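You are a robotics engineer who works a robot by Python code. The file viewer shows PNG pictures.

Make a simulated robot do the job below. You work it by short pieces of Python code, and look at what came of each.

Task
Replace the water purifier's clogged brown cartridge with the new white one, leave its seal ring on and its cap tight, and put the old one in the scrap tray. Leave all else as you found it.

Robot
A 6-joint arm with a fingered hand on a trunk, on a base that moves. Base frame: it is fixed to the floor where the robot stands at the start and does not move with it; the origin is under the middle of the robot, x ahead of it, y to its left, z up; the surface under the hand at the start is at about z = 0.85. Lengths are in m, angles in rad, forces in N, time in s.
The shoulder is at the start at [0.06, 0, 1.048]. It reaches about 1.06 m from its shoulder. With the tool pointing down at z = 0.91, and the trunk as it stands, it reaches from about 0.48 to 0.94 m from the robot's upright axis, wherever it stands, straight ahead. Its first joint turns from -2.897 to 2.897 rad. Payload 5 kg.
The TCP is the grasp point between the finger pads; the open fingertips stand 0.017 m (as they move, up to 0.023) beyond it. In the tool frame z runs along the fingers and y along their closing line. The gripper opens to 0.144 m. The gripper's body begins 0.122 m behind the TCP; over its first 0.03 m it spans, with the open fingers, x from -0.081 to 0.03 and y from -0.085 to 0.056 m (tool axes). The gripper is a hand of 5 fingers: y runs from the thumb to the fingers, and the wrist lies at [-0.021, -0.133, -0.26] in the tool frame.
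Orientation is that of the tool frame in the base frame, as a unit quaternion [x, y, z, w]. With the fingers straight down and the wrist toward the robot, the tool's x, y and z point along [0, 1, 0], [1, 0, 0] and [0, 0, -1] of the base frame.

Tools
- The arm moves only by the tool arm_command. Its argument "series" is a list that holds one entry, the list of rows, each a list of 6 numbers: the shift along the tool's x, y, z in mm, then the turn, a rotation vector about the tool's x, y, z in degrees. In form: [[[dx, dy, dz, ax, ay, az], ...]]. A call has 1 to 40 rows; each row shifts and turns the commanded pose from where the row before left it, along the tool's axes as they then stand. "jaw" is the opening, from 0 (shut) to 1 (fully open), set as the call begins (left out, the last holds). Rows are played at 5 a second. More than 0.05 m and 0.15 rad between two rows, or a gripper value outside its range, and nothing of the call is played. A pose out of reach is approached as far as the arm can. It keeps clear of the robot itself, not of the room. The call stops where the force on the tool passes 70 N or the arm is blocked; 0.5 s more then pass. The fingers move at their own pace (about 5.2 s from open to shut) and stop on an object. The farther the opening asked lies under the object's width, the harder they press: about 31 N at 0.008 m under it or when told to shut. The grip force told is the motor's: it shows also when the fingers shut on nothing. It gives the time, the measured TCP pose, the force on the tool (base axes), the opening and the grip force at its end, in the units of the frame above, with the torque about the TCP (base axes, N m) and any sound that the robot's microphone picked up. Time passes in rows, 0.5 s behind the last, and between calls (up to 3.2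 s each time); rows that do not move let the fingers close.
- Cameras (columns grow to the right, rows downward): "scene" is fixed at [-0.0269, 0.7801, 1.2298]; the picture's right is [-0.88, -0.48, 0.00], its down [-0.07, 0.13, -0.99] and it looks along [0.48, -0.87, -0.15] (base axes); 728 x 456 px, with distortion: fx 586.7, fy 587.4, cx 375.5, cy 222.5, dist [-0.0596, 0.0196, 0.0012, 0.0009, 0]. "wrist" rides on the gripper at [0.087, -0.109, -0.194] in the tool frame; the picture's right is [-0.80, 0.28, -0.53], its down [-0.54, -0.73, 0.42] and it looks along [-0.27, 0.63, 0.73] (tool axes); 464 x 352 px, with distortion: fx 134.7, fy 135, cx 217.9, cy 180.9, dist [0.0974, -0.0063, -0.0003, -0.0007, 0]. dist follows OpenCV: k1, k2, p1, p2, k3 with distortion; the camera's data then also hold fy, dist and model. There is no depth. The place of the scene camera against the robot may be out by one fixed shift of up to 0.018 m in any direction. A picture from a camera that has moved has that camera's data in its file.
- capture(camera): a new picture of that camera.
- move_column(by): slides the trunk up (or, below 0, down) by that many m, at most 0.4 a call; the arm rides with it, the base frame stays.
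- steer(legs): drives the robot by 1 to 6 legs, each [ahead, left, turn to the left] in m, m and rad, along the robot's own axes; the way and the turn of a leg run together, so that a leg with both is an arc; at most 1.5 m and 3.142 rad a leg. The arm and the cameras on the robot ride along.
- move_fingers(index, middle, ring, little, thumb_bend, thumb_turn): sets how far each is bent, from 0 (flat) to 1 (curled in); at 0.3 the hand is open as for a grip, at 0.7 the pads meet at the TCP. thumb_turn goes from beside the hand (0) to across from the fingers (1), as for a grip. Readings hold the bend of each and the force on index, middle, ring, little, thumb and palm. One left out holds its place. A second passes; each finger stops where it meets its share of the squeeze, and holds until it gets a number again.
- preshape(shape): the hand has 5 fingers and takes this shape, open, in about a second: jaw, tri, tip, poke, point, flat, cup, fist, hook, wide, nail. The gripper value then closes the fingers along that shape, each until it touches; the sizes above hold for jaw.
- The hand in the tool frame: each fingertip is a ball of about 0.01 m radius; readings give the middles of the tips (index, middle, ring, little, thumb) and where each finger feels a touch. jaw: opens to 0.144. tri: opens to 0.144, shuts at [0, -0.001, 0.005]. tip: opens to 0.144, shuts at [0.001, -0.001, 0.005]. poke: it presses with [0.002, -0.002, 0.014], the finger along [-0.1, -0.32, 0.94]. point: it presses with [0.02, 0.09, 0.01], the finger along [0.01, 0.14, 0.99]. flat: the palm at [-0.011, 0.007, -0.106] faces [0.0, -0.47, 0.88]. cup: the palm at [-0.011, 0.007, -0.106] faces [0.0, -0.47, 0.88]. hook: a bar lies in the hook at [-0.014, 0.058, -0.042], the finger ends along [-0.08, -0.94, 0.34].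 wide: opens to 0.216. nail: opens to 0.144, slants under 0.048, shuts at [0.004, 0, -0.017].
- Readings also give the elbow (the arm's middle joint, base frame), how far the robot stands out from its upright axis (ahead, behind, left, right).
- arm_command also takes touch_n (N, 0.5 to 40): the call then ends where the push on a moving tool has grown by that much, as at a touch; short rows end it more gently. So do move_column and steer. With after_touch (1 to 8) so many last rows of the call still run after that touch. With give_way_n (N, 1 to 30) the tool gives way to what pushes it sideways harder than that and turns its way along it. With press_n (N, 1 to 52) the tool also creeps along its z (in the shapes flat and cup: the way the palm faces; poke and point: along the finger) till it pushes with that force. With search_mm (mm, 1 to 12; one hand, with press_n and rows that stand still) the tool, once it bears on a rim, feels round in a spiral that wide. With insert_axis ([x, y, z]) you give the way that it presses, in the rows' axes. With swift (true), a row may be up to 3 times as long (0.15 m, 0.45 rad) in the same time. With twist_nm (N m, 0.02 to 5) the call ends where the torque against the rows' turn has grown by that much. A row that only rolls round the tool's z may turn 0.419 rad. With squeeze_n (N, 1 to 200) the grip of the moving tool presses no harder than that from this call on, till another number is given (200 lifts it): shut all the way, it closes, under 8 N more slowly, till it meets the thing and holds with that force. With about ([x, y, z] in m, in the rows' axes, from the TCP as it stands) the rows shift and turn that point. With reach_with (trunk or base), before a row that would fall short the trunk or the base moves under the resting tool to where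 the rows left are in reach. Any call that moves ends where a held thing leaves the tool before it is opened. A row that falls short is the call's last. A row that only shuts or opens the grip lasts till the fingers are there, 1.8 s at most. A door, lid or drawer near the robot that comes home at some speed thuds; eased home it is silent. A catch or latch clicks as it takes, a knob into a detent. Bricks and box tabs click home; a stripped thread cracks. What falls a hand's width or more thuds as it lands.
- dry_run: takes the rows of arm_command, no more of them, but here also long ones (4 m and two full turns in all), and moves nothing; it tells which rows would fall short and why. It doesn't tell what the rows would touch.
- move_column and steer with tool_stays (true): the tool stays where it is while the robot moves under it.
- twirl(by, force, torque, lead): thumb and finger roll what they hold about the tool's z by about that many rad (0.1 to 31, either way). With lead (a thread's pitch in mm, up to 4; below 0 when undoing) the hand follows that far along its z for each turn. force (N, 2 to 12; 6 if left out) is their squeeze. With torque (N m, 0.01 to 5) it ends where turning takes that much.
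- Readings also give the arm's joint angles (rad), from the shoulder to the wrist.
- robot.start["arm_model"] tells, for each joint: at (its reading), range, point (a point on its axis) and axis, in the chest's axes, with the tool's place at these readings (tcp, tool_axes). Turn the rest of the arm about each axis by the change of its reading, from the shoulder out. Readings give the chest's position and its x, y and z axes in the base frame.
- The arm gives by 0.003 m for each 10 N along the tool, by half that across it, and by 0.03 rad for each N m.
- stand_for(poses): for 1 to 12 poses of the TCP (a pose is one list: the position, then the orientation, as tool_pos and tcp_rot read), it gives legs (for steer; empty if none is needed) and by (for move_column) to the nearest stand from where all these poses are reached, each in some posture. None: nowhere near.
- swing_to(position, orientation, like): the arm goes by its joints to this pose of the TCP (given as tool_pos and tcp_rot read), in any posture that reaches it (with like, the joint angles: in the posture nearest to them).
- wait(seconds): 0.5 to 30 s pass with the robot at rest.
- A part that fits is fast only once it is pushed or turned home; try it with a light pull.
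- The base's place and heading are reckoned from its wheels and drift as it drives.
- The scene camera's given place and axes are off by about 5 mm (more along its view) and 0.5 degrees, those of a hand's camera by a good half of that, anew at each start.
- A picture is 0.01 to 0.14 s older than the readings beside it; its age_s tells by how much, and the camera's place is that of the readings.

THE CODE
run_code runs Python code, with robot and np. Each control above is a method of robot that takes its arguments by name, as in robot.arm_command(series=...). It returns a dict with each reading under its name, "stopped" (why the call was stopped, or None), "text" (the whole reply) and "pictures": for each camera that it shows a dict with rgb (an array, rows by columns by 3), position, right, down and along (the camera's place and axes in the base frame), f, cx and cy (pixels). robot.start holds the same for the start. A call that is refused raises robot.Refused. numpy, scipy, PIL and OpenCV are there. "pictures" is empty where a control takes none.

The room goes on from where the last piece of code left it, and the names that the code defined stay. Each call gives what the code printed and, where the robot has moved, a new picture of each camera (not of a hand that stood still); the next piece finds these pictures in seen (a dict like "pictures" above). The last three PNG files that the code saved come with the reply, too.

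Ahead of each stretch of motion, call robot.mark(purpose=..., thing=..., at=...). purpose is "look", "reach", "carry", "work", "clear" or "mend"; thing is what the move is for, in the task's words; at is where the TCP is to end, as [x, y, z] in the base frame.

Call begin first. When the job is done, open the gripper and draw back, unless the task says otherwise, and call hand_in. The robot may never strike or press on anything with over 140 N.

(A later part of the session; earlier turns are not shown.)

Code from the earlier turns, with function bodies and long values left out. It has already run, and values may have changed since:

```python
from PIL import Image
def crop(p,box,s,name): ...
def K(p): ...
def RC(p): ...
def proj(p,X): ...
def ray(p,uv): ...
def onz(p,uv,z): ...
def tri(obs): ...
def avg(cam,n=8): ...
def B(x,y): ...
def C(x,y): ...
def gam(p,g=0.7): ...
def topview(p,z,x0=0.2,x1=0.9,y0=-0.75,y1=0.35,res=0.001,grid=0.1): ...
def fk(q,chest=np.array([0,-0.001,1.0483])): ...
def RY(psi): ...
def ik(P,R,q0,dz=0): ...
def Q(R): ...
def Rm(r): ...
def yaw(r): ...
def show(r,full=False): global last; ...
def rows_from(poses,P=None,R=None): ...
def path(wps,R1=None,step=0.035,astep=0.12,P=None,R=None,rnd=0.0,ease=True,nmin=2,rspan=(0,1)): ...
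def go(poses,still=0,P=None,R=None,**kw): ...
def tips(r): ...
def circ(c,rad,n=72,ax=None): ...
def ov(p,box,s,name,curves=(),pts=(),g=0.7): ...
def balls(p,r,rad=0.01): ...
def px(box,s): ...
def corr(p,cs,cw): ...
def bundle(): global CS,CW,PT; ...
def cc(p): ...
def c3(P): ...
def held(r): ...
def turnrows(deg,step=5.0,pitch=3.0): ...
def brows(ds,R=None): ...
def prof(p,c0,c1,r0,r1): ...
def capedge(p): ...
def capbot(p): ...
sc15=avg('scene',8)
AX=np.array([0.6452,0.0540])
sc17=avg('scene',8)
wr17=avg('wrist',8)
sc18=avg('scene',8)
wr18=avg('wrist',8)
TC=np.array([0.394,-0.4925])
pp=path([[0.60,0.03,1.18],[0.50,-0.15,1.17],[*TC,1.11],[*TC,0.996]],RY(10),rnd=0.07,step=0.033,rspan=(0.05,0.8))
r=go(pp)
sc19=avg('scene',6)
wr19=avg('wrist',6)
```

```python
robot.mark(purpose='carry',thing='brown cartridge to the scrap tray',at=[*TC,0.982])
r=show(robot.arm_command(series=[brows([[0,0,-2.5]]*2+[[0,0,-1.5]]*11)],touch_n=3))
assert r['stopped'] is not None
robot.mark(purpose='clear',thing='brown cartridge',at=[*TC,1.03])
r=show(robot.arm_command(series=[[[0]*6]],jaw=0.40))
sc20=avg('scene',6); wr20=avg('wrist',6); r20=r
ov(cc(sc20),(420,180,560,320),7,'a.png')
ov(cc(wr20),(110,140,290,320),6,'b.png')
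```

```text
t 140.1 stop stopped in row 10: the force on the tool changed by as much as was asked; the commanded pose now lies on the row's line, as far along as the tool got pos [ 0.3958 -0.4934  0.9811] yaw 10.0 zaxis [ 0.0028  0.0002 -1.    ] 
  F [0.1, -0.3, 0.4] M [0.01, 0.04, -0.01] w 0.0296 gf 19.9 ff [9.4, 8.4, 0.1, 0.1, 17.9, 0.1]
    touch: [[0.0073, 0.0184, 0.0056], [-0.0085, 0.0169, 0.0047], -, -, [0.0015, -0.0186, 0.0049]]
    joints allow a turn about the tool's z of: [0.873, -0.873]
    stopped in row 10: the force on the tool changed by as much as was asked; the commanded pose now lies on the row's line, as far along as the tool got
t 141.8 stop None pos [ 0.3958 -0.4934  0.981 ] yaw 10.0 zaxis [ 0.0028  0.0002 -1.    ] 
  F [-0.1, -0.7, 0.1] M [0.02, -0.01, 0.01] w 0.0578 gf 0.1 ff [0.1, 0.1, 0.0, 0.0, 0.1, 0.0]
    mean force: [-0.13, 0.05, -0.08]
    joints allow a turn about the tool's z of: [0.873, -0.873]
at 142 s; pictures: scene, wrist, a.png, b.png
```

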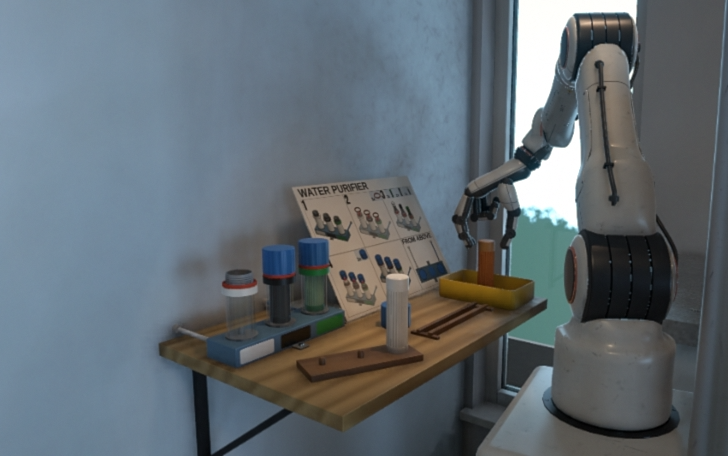

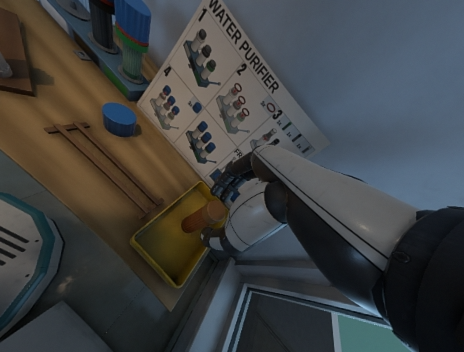

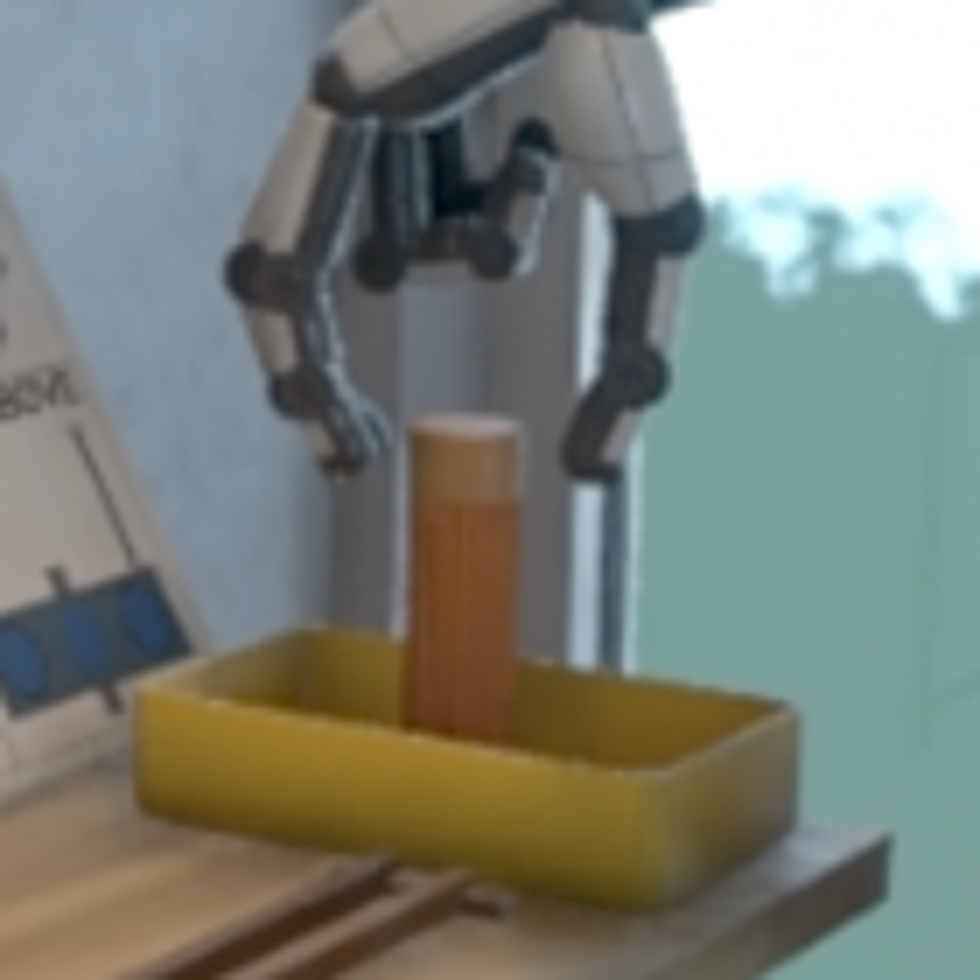

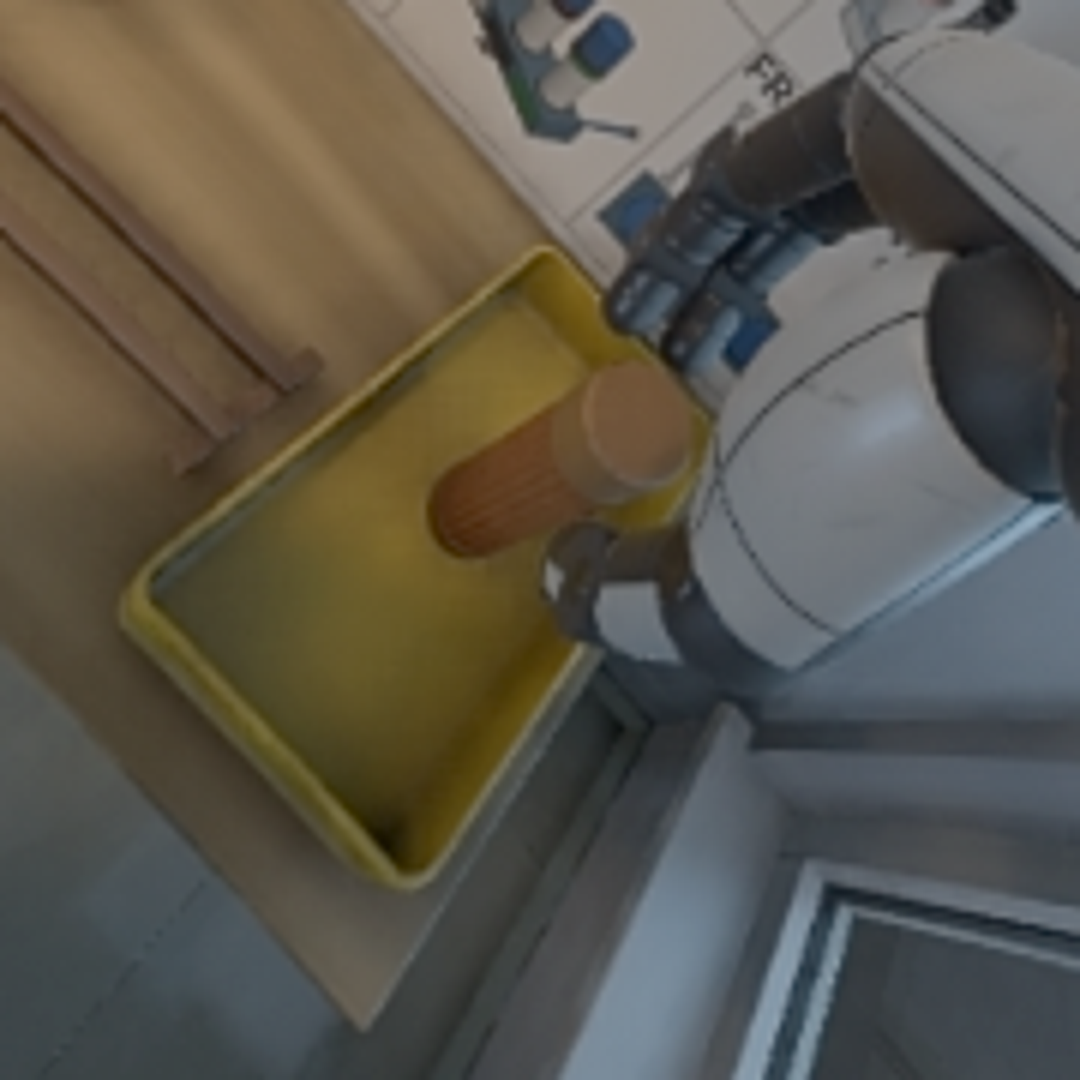

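```python
NW=np.array([0.4103,-0.0688])
robot.mark(purpose='reach',thing='new white cartridge',at=[*NW,0.988])
pp=path([[0.3958,-0.4934,1.06],[*NW,1.06],[*NW,1.016]],RY(60),rnd=0.05,step=0.035,rspan=(0.1,0.85))
print(robot.dry_run(series=[rows_from(pp+[(np.array([*NW,0.985]),RY(60))])])['text'])
r=go(pp)
sc21=avg('scene',8); wr21=avg('wrist',8); r21=r
cn=[circ([*NW,0.991],.0185),circ([*NW,0.862],.0185)]
ov(cc(sc21),(340,215,460,365),7,'a.png',cn)
ov(cc(wr21),(145,160,265,275),9,'b.png',cn)
```

```text
every row is in reach
fingertips at the last pose, as now bent (base frame): [[0.418, -0.029, 0.979], [0.439, -0.041, 0.98], [0.434, -0.094, 1.064], [0.448, -0.105, 1.075], [0.389, -0.103, 0.981]]
t 146.3 stop None pos [ 0.4072 -0.0692  1.0166] yaw 60.2 zaxis [ 0.0019 -0.0005 -1.    ] 
  F [0.7, 0.0, 1.0] M [0.07, -0.01, 0.0] w 0.0581 gf 0.2 ff [0.0, 0.0, 0.1, 0.1, 0.0, 0.1]
    joints allow a turn about the tool's z of: [0.349, -0.698]
at 146 s; pictures: scene, wrist, a.png, b.png
```

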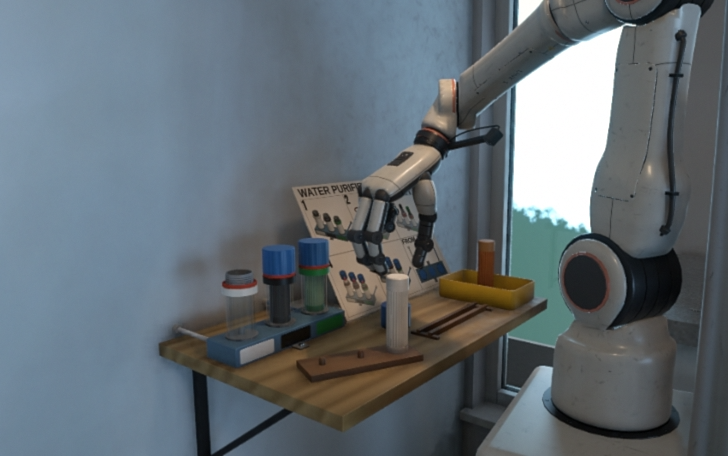

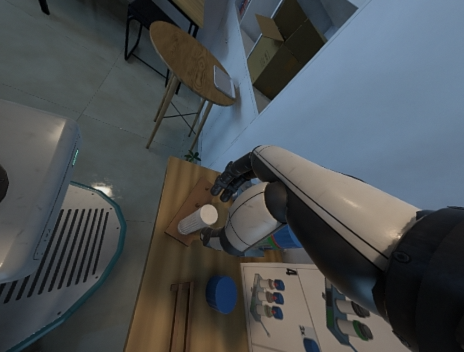

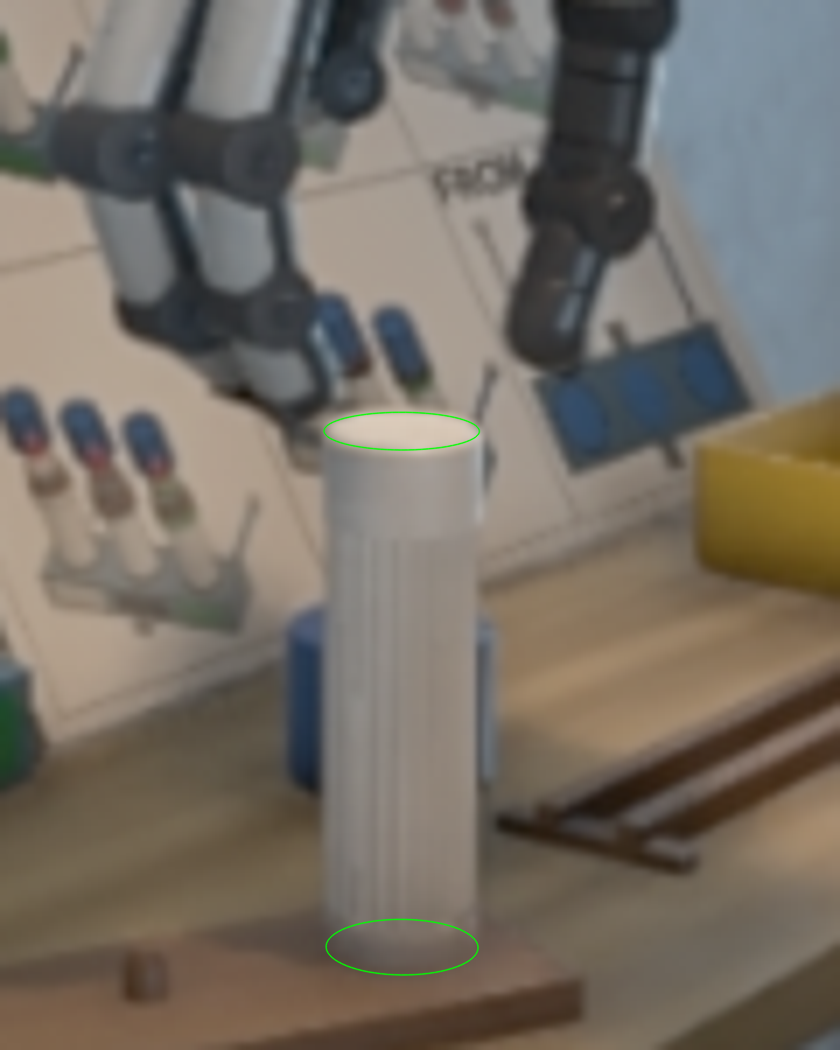

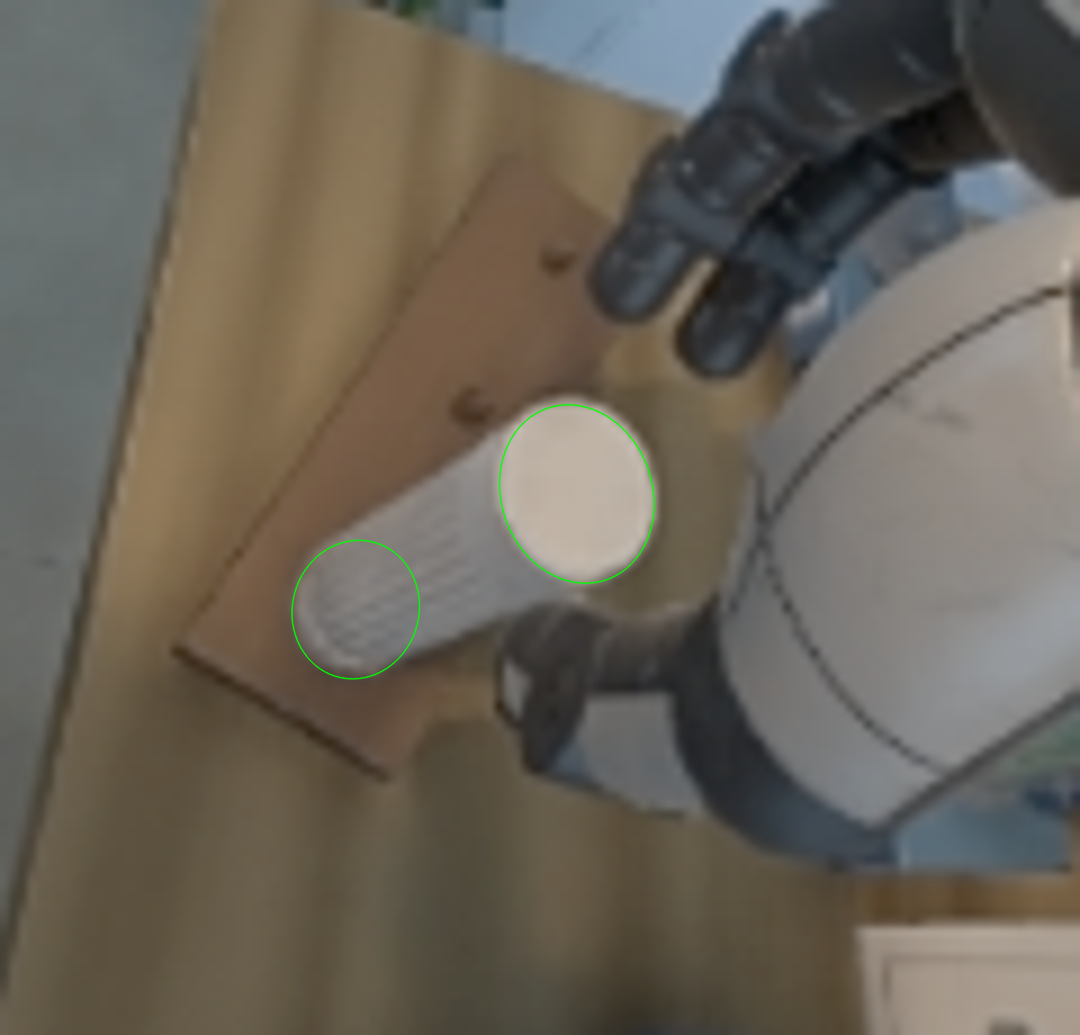

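```python
robot.mark(purpose='reach',thing='new white cartridge',at=[0.4102,-0.0682,0.9885])
r=go(path([[0.4100,-0.0682,0.9885]],RY(60),step=0.008),jaw=0.32)
r=show(robot.arm_command(series=[[[0]*6]],jaw=0.0,squeeze_n=20)); print(held(r),r['fingertips'])
sc22=avg('scene',6); wr22=avg('wrist',6); r22=r
assert min(np.array(r['finger forces'])[[0,1,4]])>4
robot.mark(purpose='carry',thing='new white cartridge',at=[0.6455,0.0545,1.142])
r=show(robot.arm_command(series=[[[0,0,-1.5,0,0,0],[0,0,-3,0,0,0],[0,0,-4,0,0,0]]+[[0,0,-5,0,0,0]]*3],touch_n=8)); print(held(r))
sc23=avg('scene',6); wr23=avg('wrist',6); r23=r
ov(cc(sc23),(290,215,460,385),6,'a.png')
ov(cc(wr23),(145,160,265,275),9,'b.png')
```

```text
t 148.1 stop None pos [ 0.4109 -0.0685  0.9885] yaw 60.2 zaxis [ 0.0019 -0.0005 -1.    ] 
  F [0.6, -0.1, 0.3] M [-0.02, -0.01, -0.01] w 0.0441 gf 0.0 ff [0.1, 0.1, 0.1, 0.1, 0.0, 0.0]
    joints allow a turn about the tool's z of: [0.524, -0.698]
t 149.6 stop None pos [ 0.4109 -0.0685  0.9886] yaw 60.2 zaxis [ 0.0019 -0.0005 -1.    ] 
  F [0.8, -0.4, 0.4] M [0.06, 0.04, 0.01] w 0.0268 gf 15.6 ff [8.6, 5.8, 0.1, 0.0, 14.1, 0.0]
    mean force: [0.05, -0.26, 0.12]
    touch: [[0.0086, 0.017, 0.0059], [-0.0072, 0.0171, 0.005], -, -, [0.0013, -0.0192, 0.0038]]
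    joints allow a turn about the tool's z of: [0.524, -0.698]
(array([0.001 , 0.0006]), np.float64(0.026894108371654627), array([ 0.4103, -0.0675,  0.9836])) [[0.0134, 0.0244, 0.0055], [-0.0129, 0.0236, 0.0052], [-0.0347, -0.0097, -0.0864], [-0.0501, -0.0091, -0.0949], [-0.0005, -0.0263, 0.005]]
t 151.3 stop None pos [ 0.4124 -0.0673  1.0121] yaw 60.2 zaxis [ 0.0019 -0.0005 -1.    ] 
  F [-0.1, 0.1, 0.4] M [-0.01, 0.03, -0.01] w 0.027 gf 20.3 ff [12.0, 7.8, 0.0, 0.1, 19.0, 0.1]
    touch: [[0.0086, 0.0165, 0.0069], [-0.0092, 0.0164, 0.0055], -, -, [0.0003, -0.0185, 0.004]]
    joints allow a turn about the tool's z of: [0.524, -0.698]
(array([ 0.0005, -0.0004]), np.float64(0.026195637232694156), array([ 0.4118, -0.0674,  1.0071]))
at 151 s; pictures: scene, wrist, a.png, b.png
```

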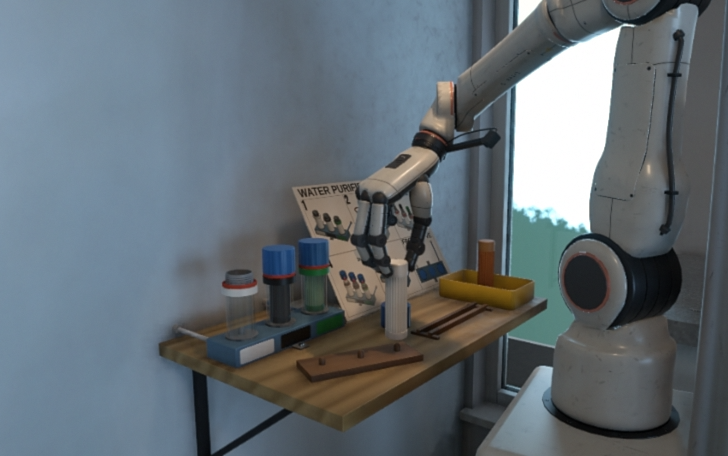

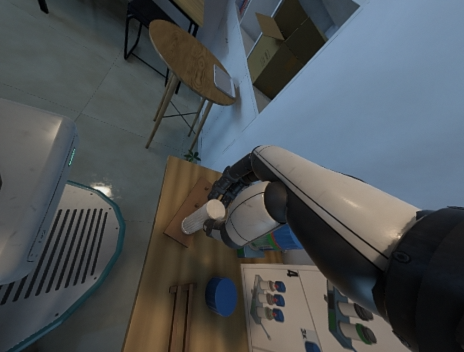

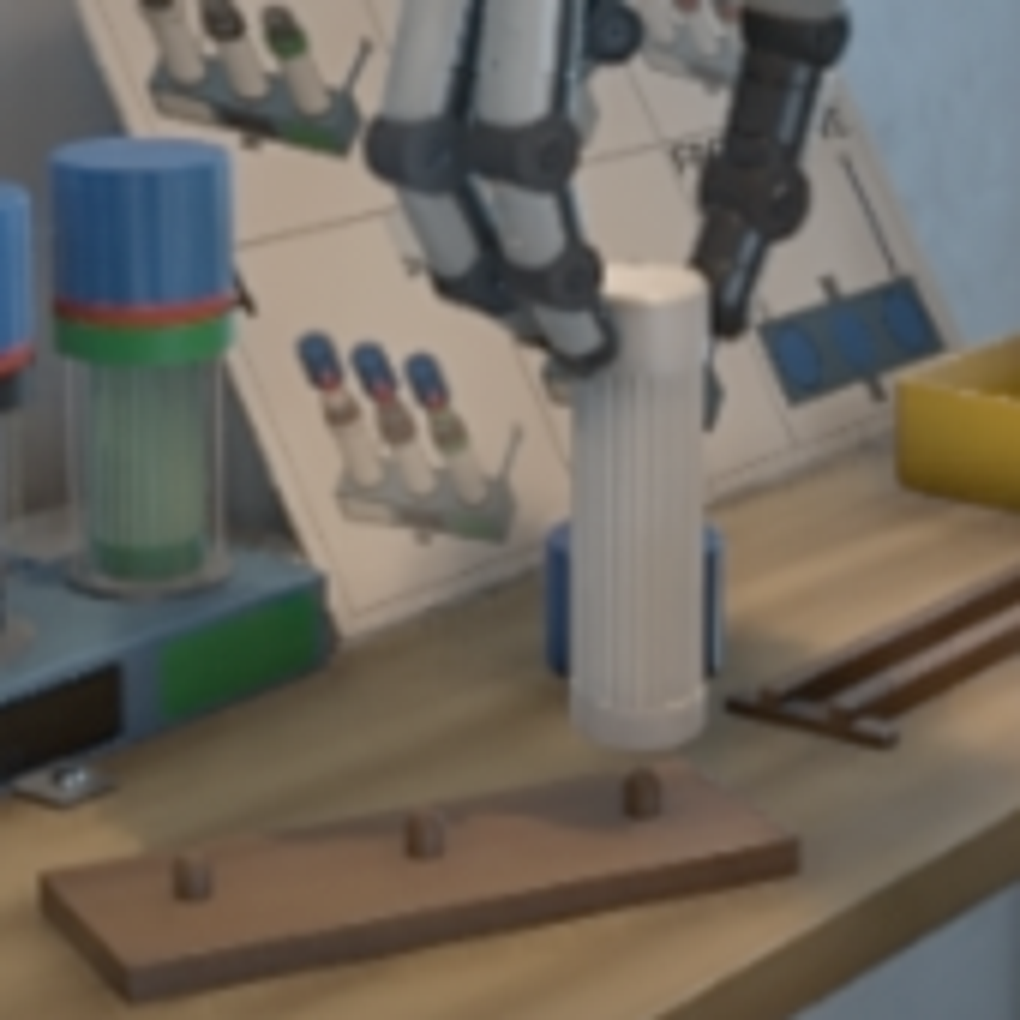

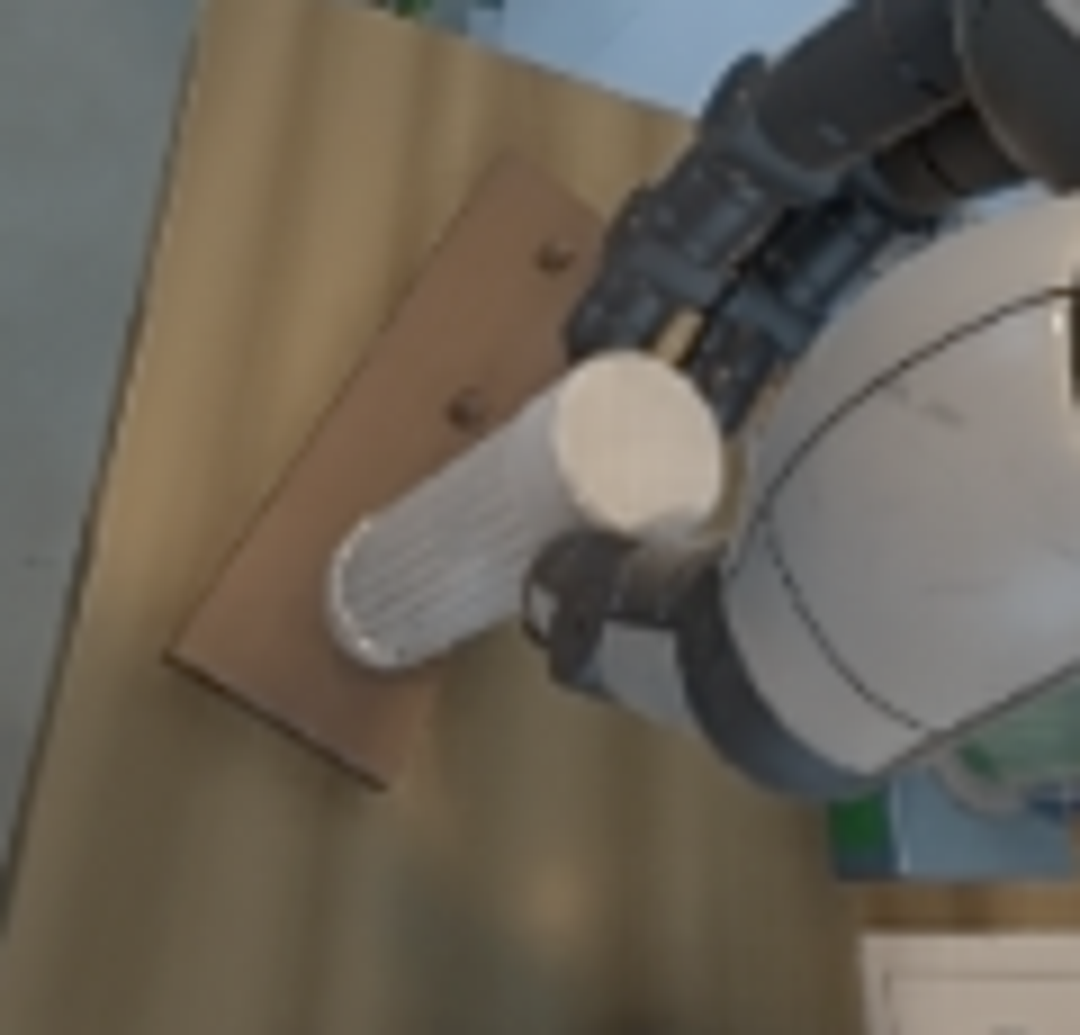

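```python
robot.mark(purpose='carry',thing='new white cartridge',at=[0.6455,0.0545,1.14])
r=go(path([[0.43,-0.055,1.09],[0.56,0.035,1.165],[0.6455,0.0547,1.165],[0.6455,0.0547,1.140]],RY(60),rnd=0.06,step=0.024),still=1)
sc24=avg('scene',10); wr24=avg('wrist',10); r24=r
def side(ps,box,s,name,g=0.7):
    ims=[np.array(Image.fromarray(gam(p,g)).crop(box).resize(((box[2]-box[0])*s,(box[3]-box[1])*s),Image.BICUBIC)) for p in ps]
    Image.fromarray(np.hstack(ims)).save(name)
side([sc18,sc24],(210,175,270,305),9,'a.png')
side([wr18,wr24],(160,190,230,250),12,'b.png')
```

```text
t 155.9 stop None pos [0.6469 0.0535 1.1398] yaw 59.9 zaxis [ 0.  0. -1.] 
  F [0.2, -0.2, -0.9] M [-0.02, -0.02, -0.02] w 0.0263 gf 20.2 ff [12.4, 8.6, 0.0, 0.0, 18.9, 0.1]
    touch: [[0.0102, 0.0169, 0.0064], [-0.0066, 0.0166, 0.0049], -, -, [0.0018, -0.0186, 0.0036]]
    joints allow a turn about the tool's z of: [2.967, -0.873]
at 156 s; pictures: scene, wrist, a.png, b.png
```

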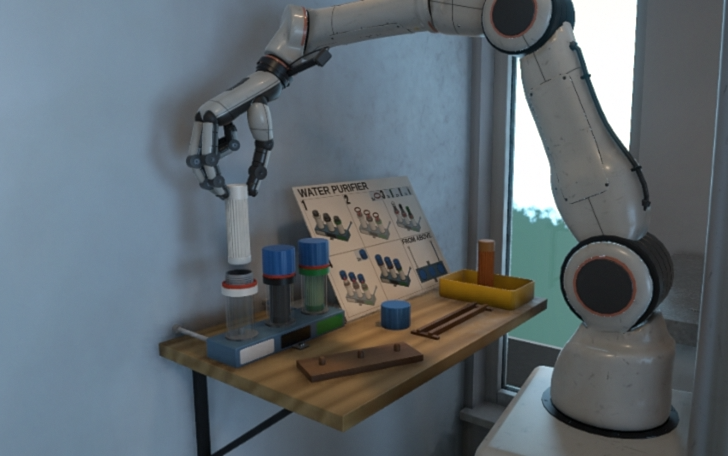

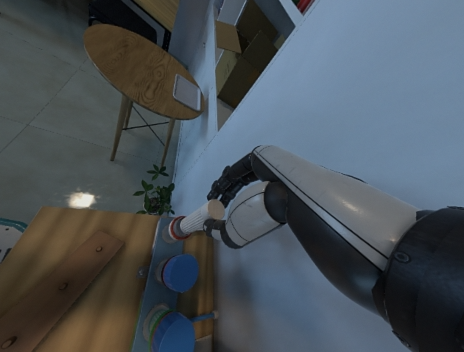

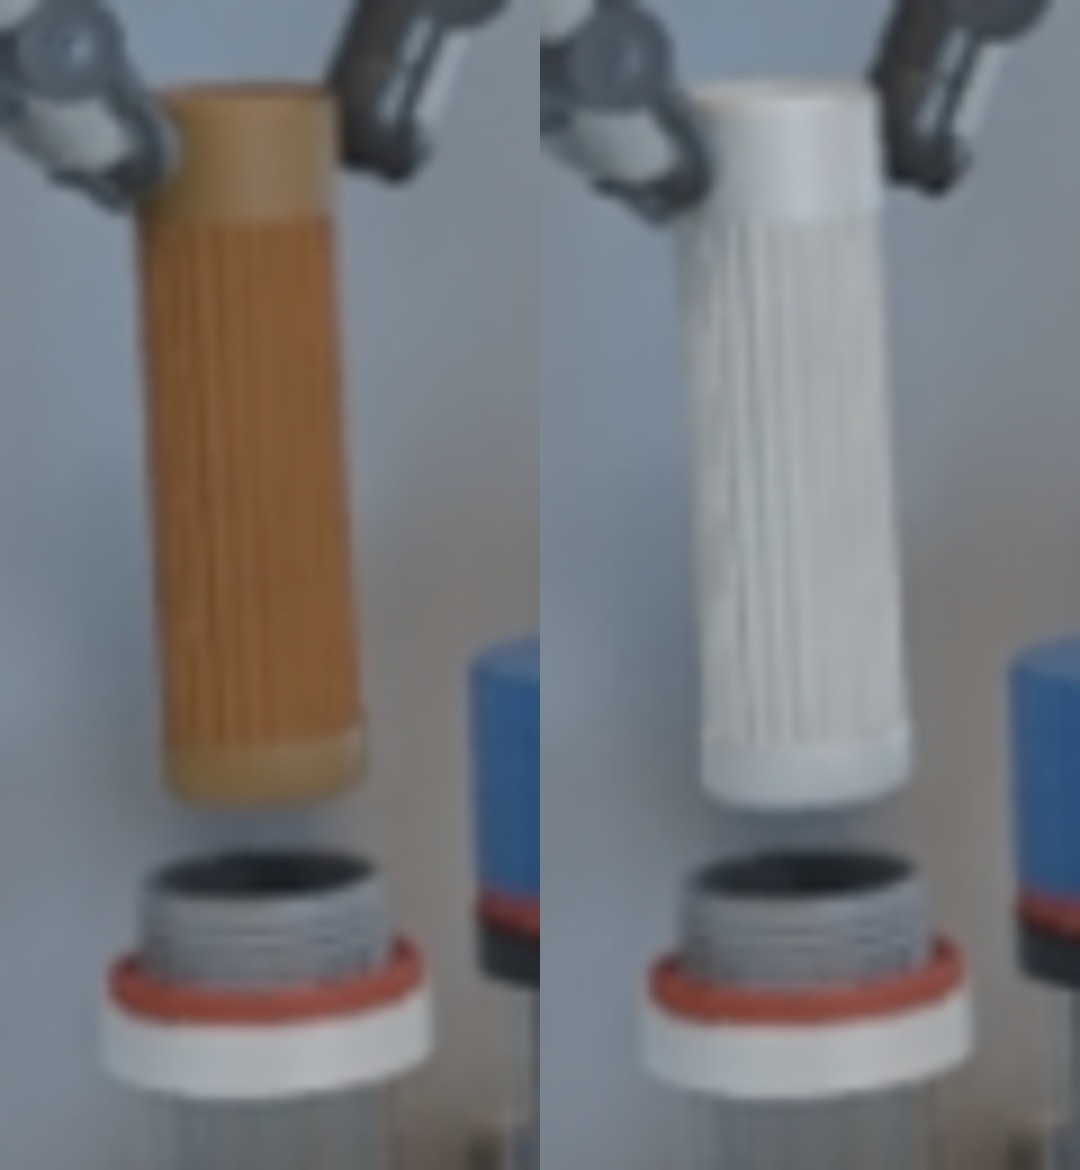

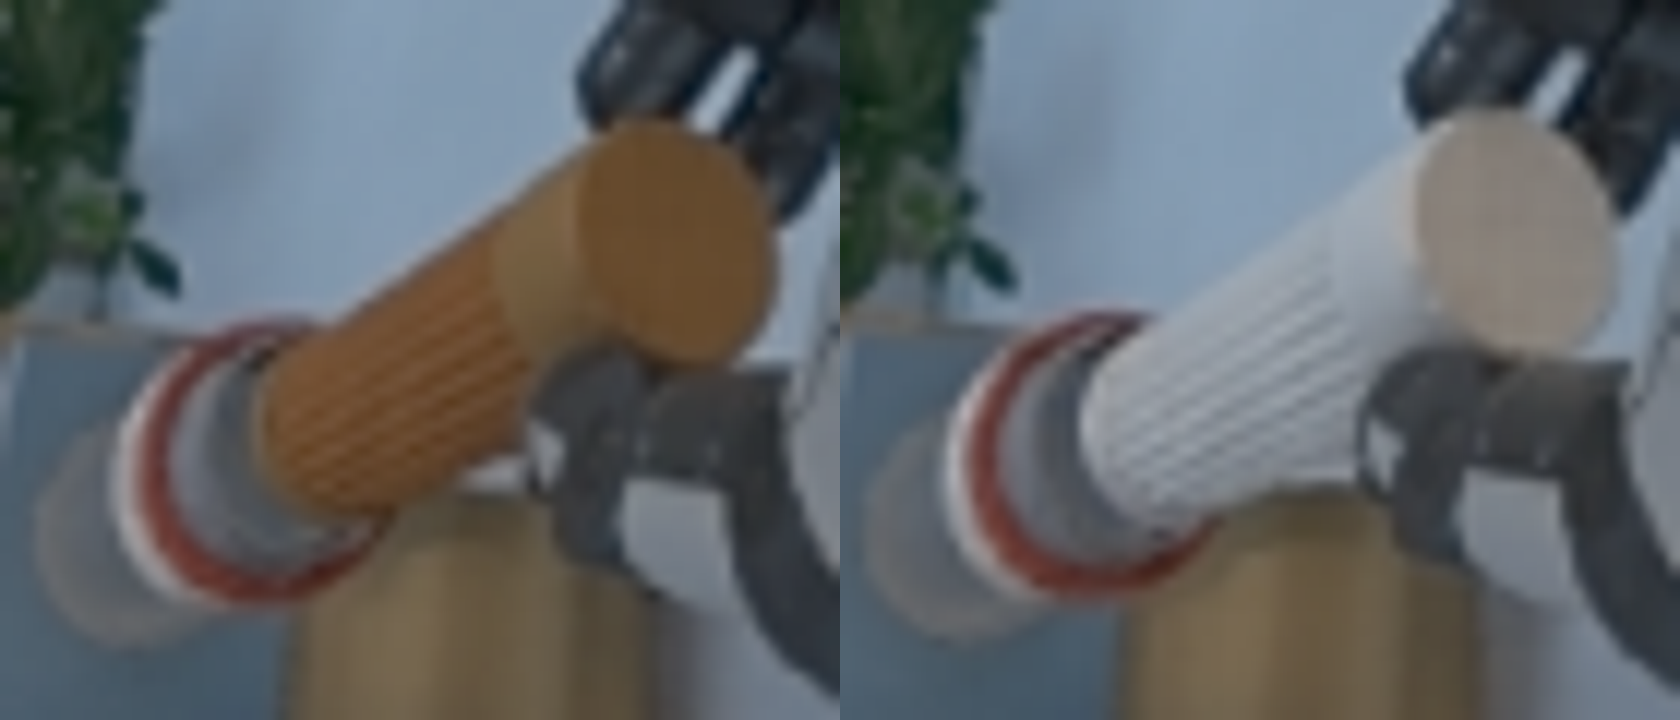

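```python
robot.mark(purpose='carry',thing='new white cartridge into the housing',at=[0.6457,0.054,1.015])
r=show(robot.arm_command(series=[brows([[-0.4,0.4,-2],[-0.4,0.3,-4]]+[[0,0,-4]]*4+[[0,0,-5]]*17+[[0,0,-3]]*3+[[0,0,-2]]*6)],touch_n=5)); print(held(r))
sc25=avg('scene',10); wr25=avg('wrist',10); r25=r
side([sc17,sc25],(200,225,280,350),9,'a.png')
side([wr17,wr25],(170,180,240,250),12,'b.png')
```

```text
t 162.9 stop stopped in row 32: the force on the tool changed by as much as was asked; the commanded pose now lies on the row's line, as far along as the tool got pos [0.6462 0.056  1.0142] yaw 59.9 zaxis [ 0.001   0.0039 -1.    ] 
  F [2.1, -1.7, 0.7] M [0.06, -0.06, 0.01] w 0.0261 gf 20.0 ff [14.2, 10.8, 0.1, 0.0, 20.2, 0.0]
    touch: [[0.0093, 0.0168, 0.0068], [-0.009, 0.0159, 0.0051], -, -, [0.0012, -0.0191, 0.0032]]
    joints allow a turn about the tool's z of: [0.873, -1.047]
    stopped in row 32: the force on the tool changed by as much as was asked; the commanded pose now lies on the row's line, as far along as the tool got
(array([ 0.0009, -0.0003]), np.float64(0.026393790187846322), array([0.6452, 0.0562, 1.0092]))
at 163 s; pictures: scene, wrist, a.png, b.png
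```

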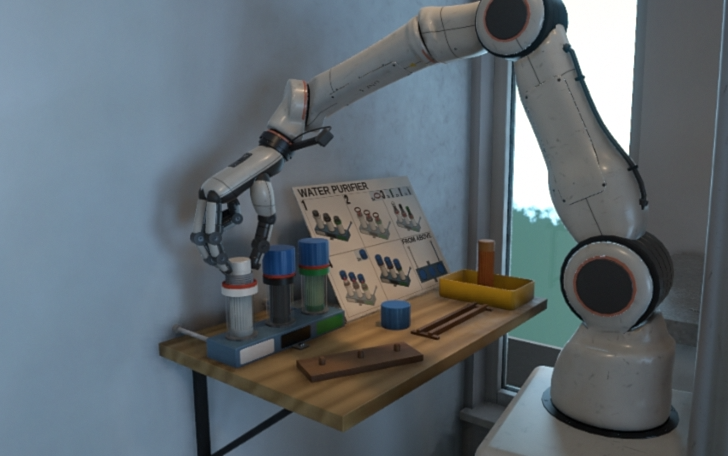

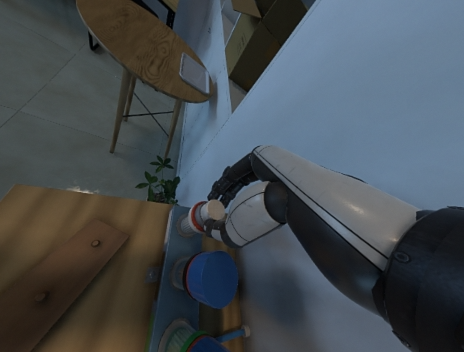

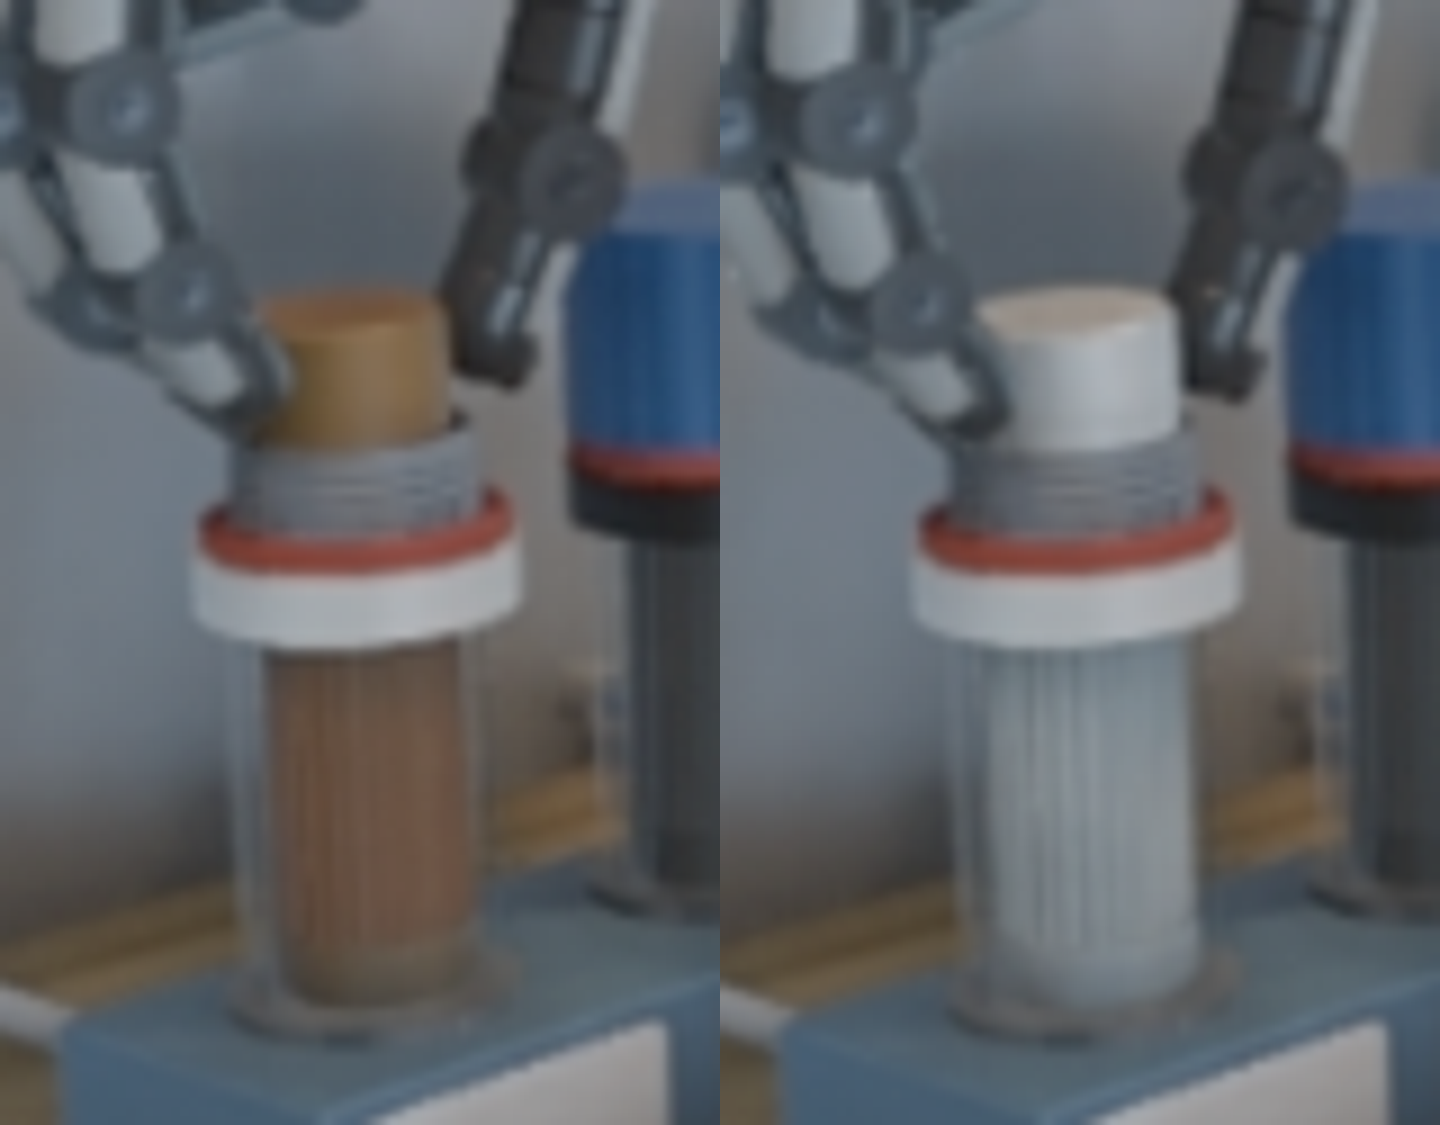

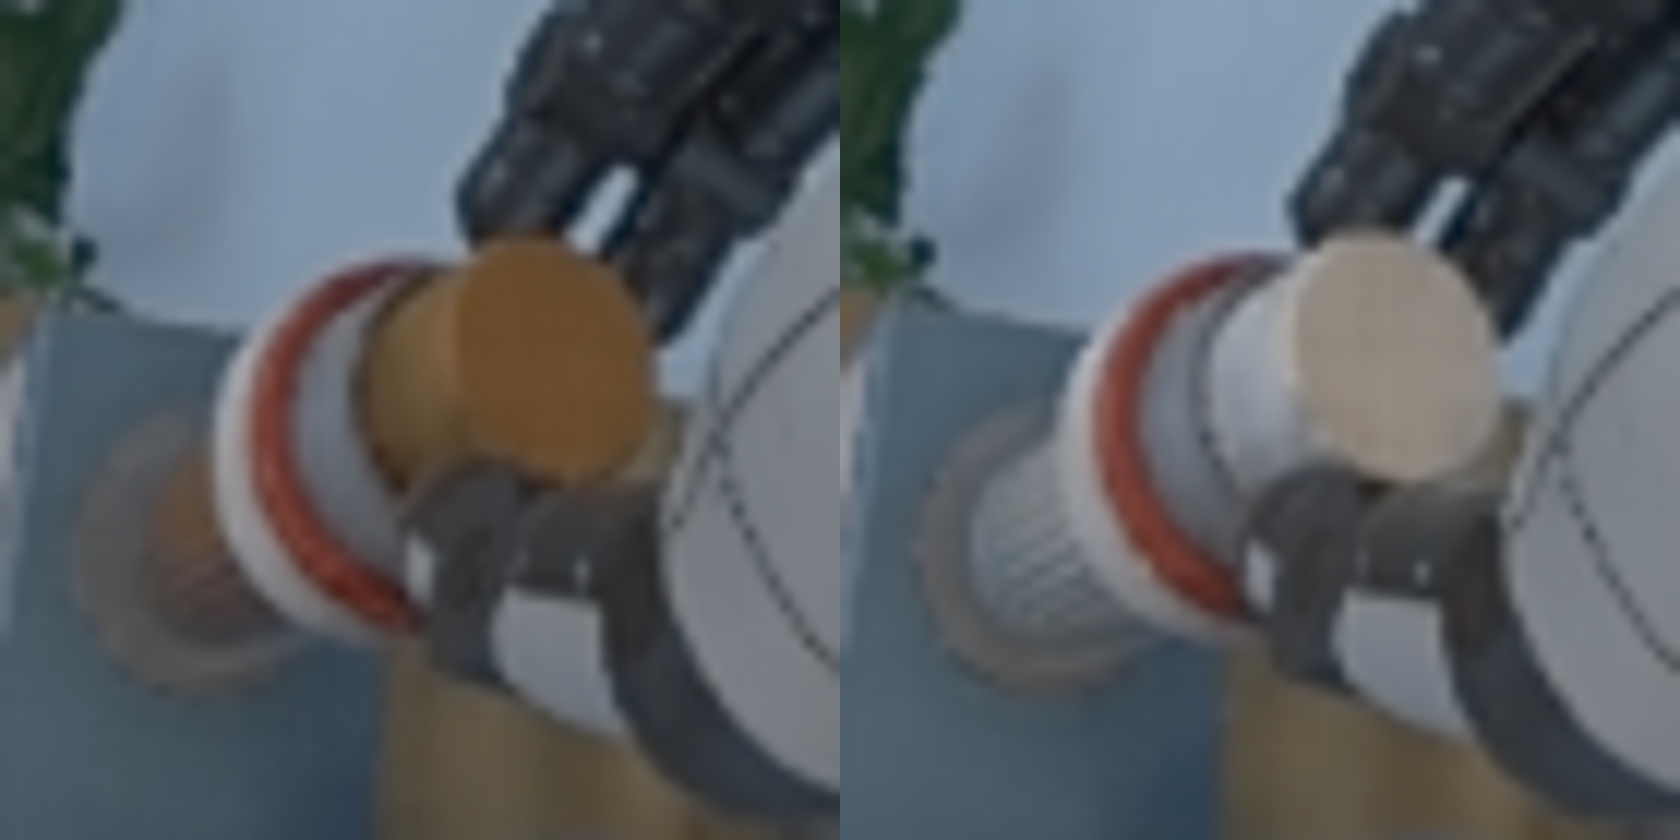

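```python
robot.mark(purpose='work',thing='new white cartridge',at=[0.6457,0.055,1.014])
r=show(robot.arm_command(series=[brows([[0.3,-0.3,-1]]+[[0,0,-1]]*6)],touch_n=10)); print(held(r))
sc26=avg('scene',10); r26=r
side([sc17,sc26],(200,225,280,350),9,'a.png')
```

```text
t 164.8 stop stopped in row 7: the force on the tool changed by as much as was asked; the commanded pose now lies on the row's line, as far along as the tool got pos [0.6463 0.056  1.0141] yaw 59.9 zaxis [ 0.001   0.0039 -1.    ] 
  F [2.2, -3.2, 0.7] M [0.11, -0.02, 0.0] w 0.0264 gf 20.6 ff [14.4, 11.1, 0.0, 0.0, 20.7, 0.0]
    touch: [[0.009, 0.0175, 0.006], [-0.0082, 0.017, 0.0055], -, -, [0.0007, -0.0194, 0.0035]]
    joints allow a turn about the tool's z of: [0.873, -1.047]
    stopped in row 7: the force on the tool changed by as much as was asked; the commanded pose now lies on the row's line, as far along as the tool got
(array([ 0.0009, -0.0003]), np.float64(0.026393790187846322), array([0.6453, 0.0562, 1.0091]))
at 165 s; pictures: scene, wrist, a.png
```

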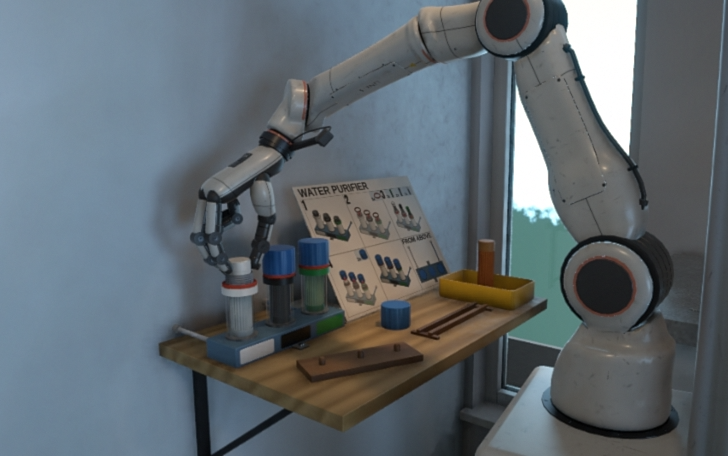

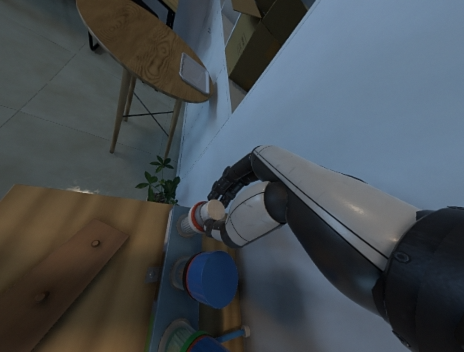

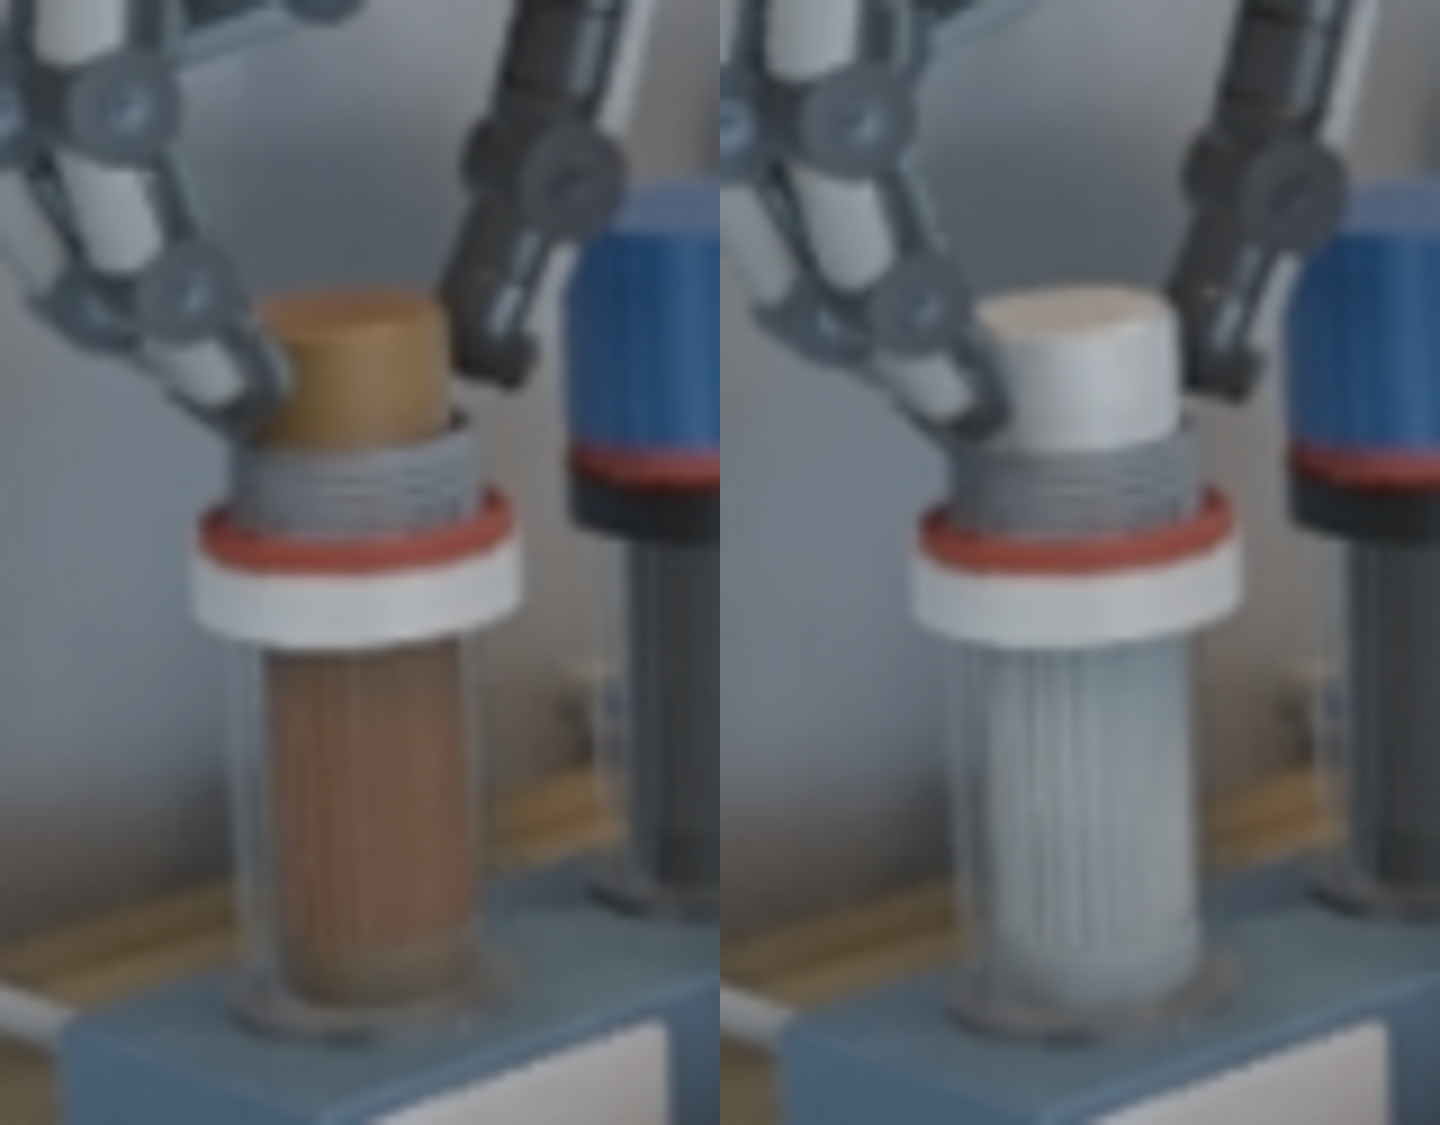

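```python
robot.mark(purpose='clear',thing='new white cartridge',at=[0.646,0.055,1.06])
r=show(robot.arm_command(series=[[[0]*6]],jaw=0.34))
robot.mark(purpose='reach',thing='cap',at=[0.489,-0.217,0.887])
r=go(path([[0.646,0.055,1.075],[0.55,-0.06,1.075],[0.489,-0.217,1.03],[0.489,-0.217,0.92]],RY(60),rnd=0.05,step=0.033),jaw=0.50)
sc27=avg('scene',10); wr27=avg('wrist',8); r27=r
side([sc15,sc27],(200,225,280,350),9,'a.png')
ck=[circ([0.489,-0.217,0.895],.029),circ([0.489,-0.217,0.852],.029)]
ov(cc(wr27),(145,160,265,275),9,'b.png',ck)
ov(cc(sc27),(350,260,440,345),10,'c.png',ck)
```

```text
t 166.3 stop None pos [0.6453 0.0549 1.0122] yaw 59.7 zaxis [-0.0019  0.0005 -1.    ] 
  F [1.2, -0.9, 0.5] M [0.0, 0.01, -0.03] w 0.0497 gf 0.0 ff [0.1, 0.1, 0.0, 0.0, 0.0, 0.0]
    mean force: [1.1, -0.59, 0.91]
    joints allow a turn about the tool's z of: [0.873, -1.047]
t 170.7 stop None pos [ 0.4895 -0.2194  0.9228] yaw 59.7 zaxis [-0.0025 -0.0014 -1.    ] 
  F [0.7, -0.2, 0.1] M [-0.01, 0.0, 0.02] w 0.0693 gf 0.1 ff [0.0, 0.0, 0.1, 0.1, 0.0, 0.1]
    joints allow a turn about the tool's z of: [1.222, -0.524]
at 171 s; pictures: scene, wrist, a.png, b.png, c.png
```

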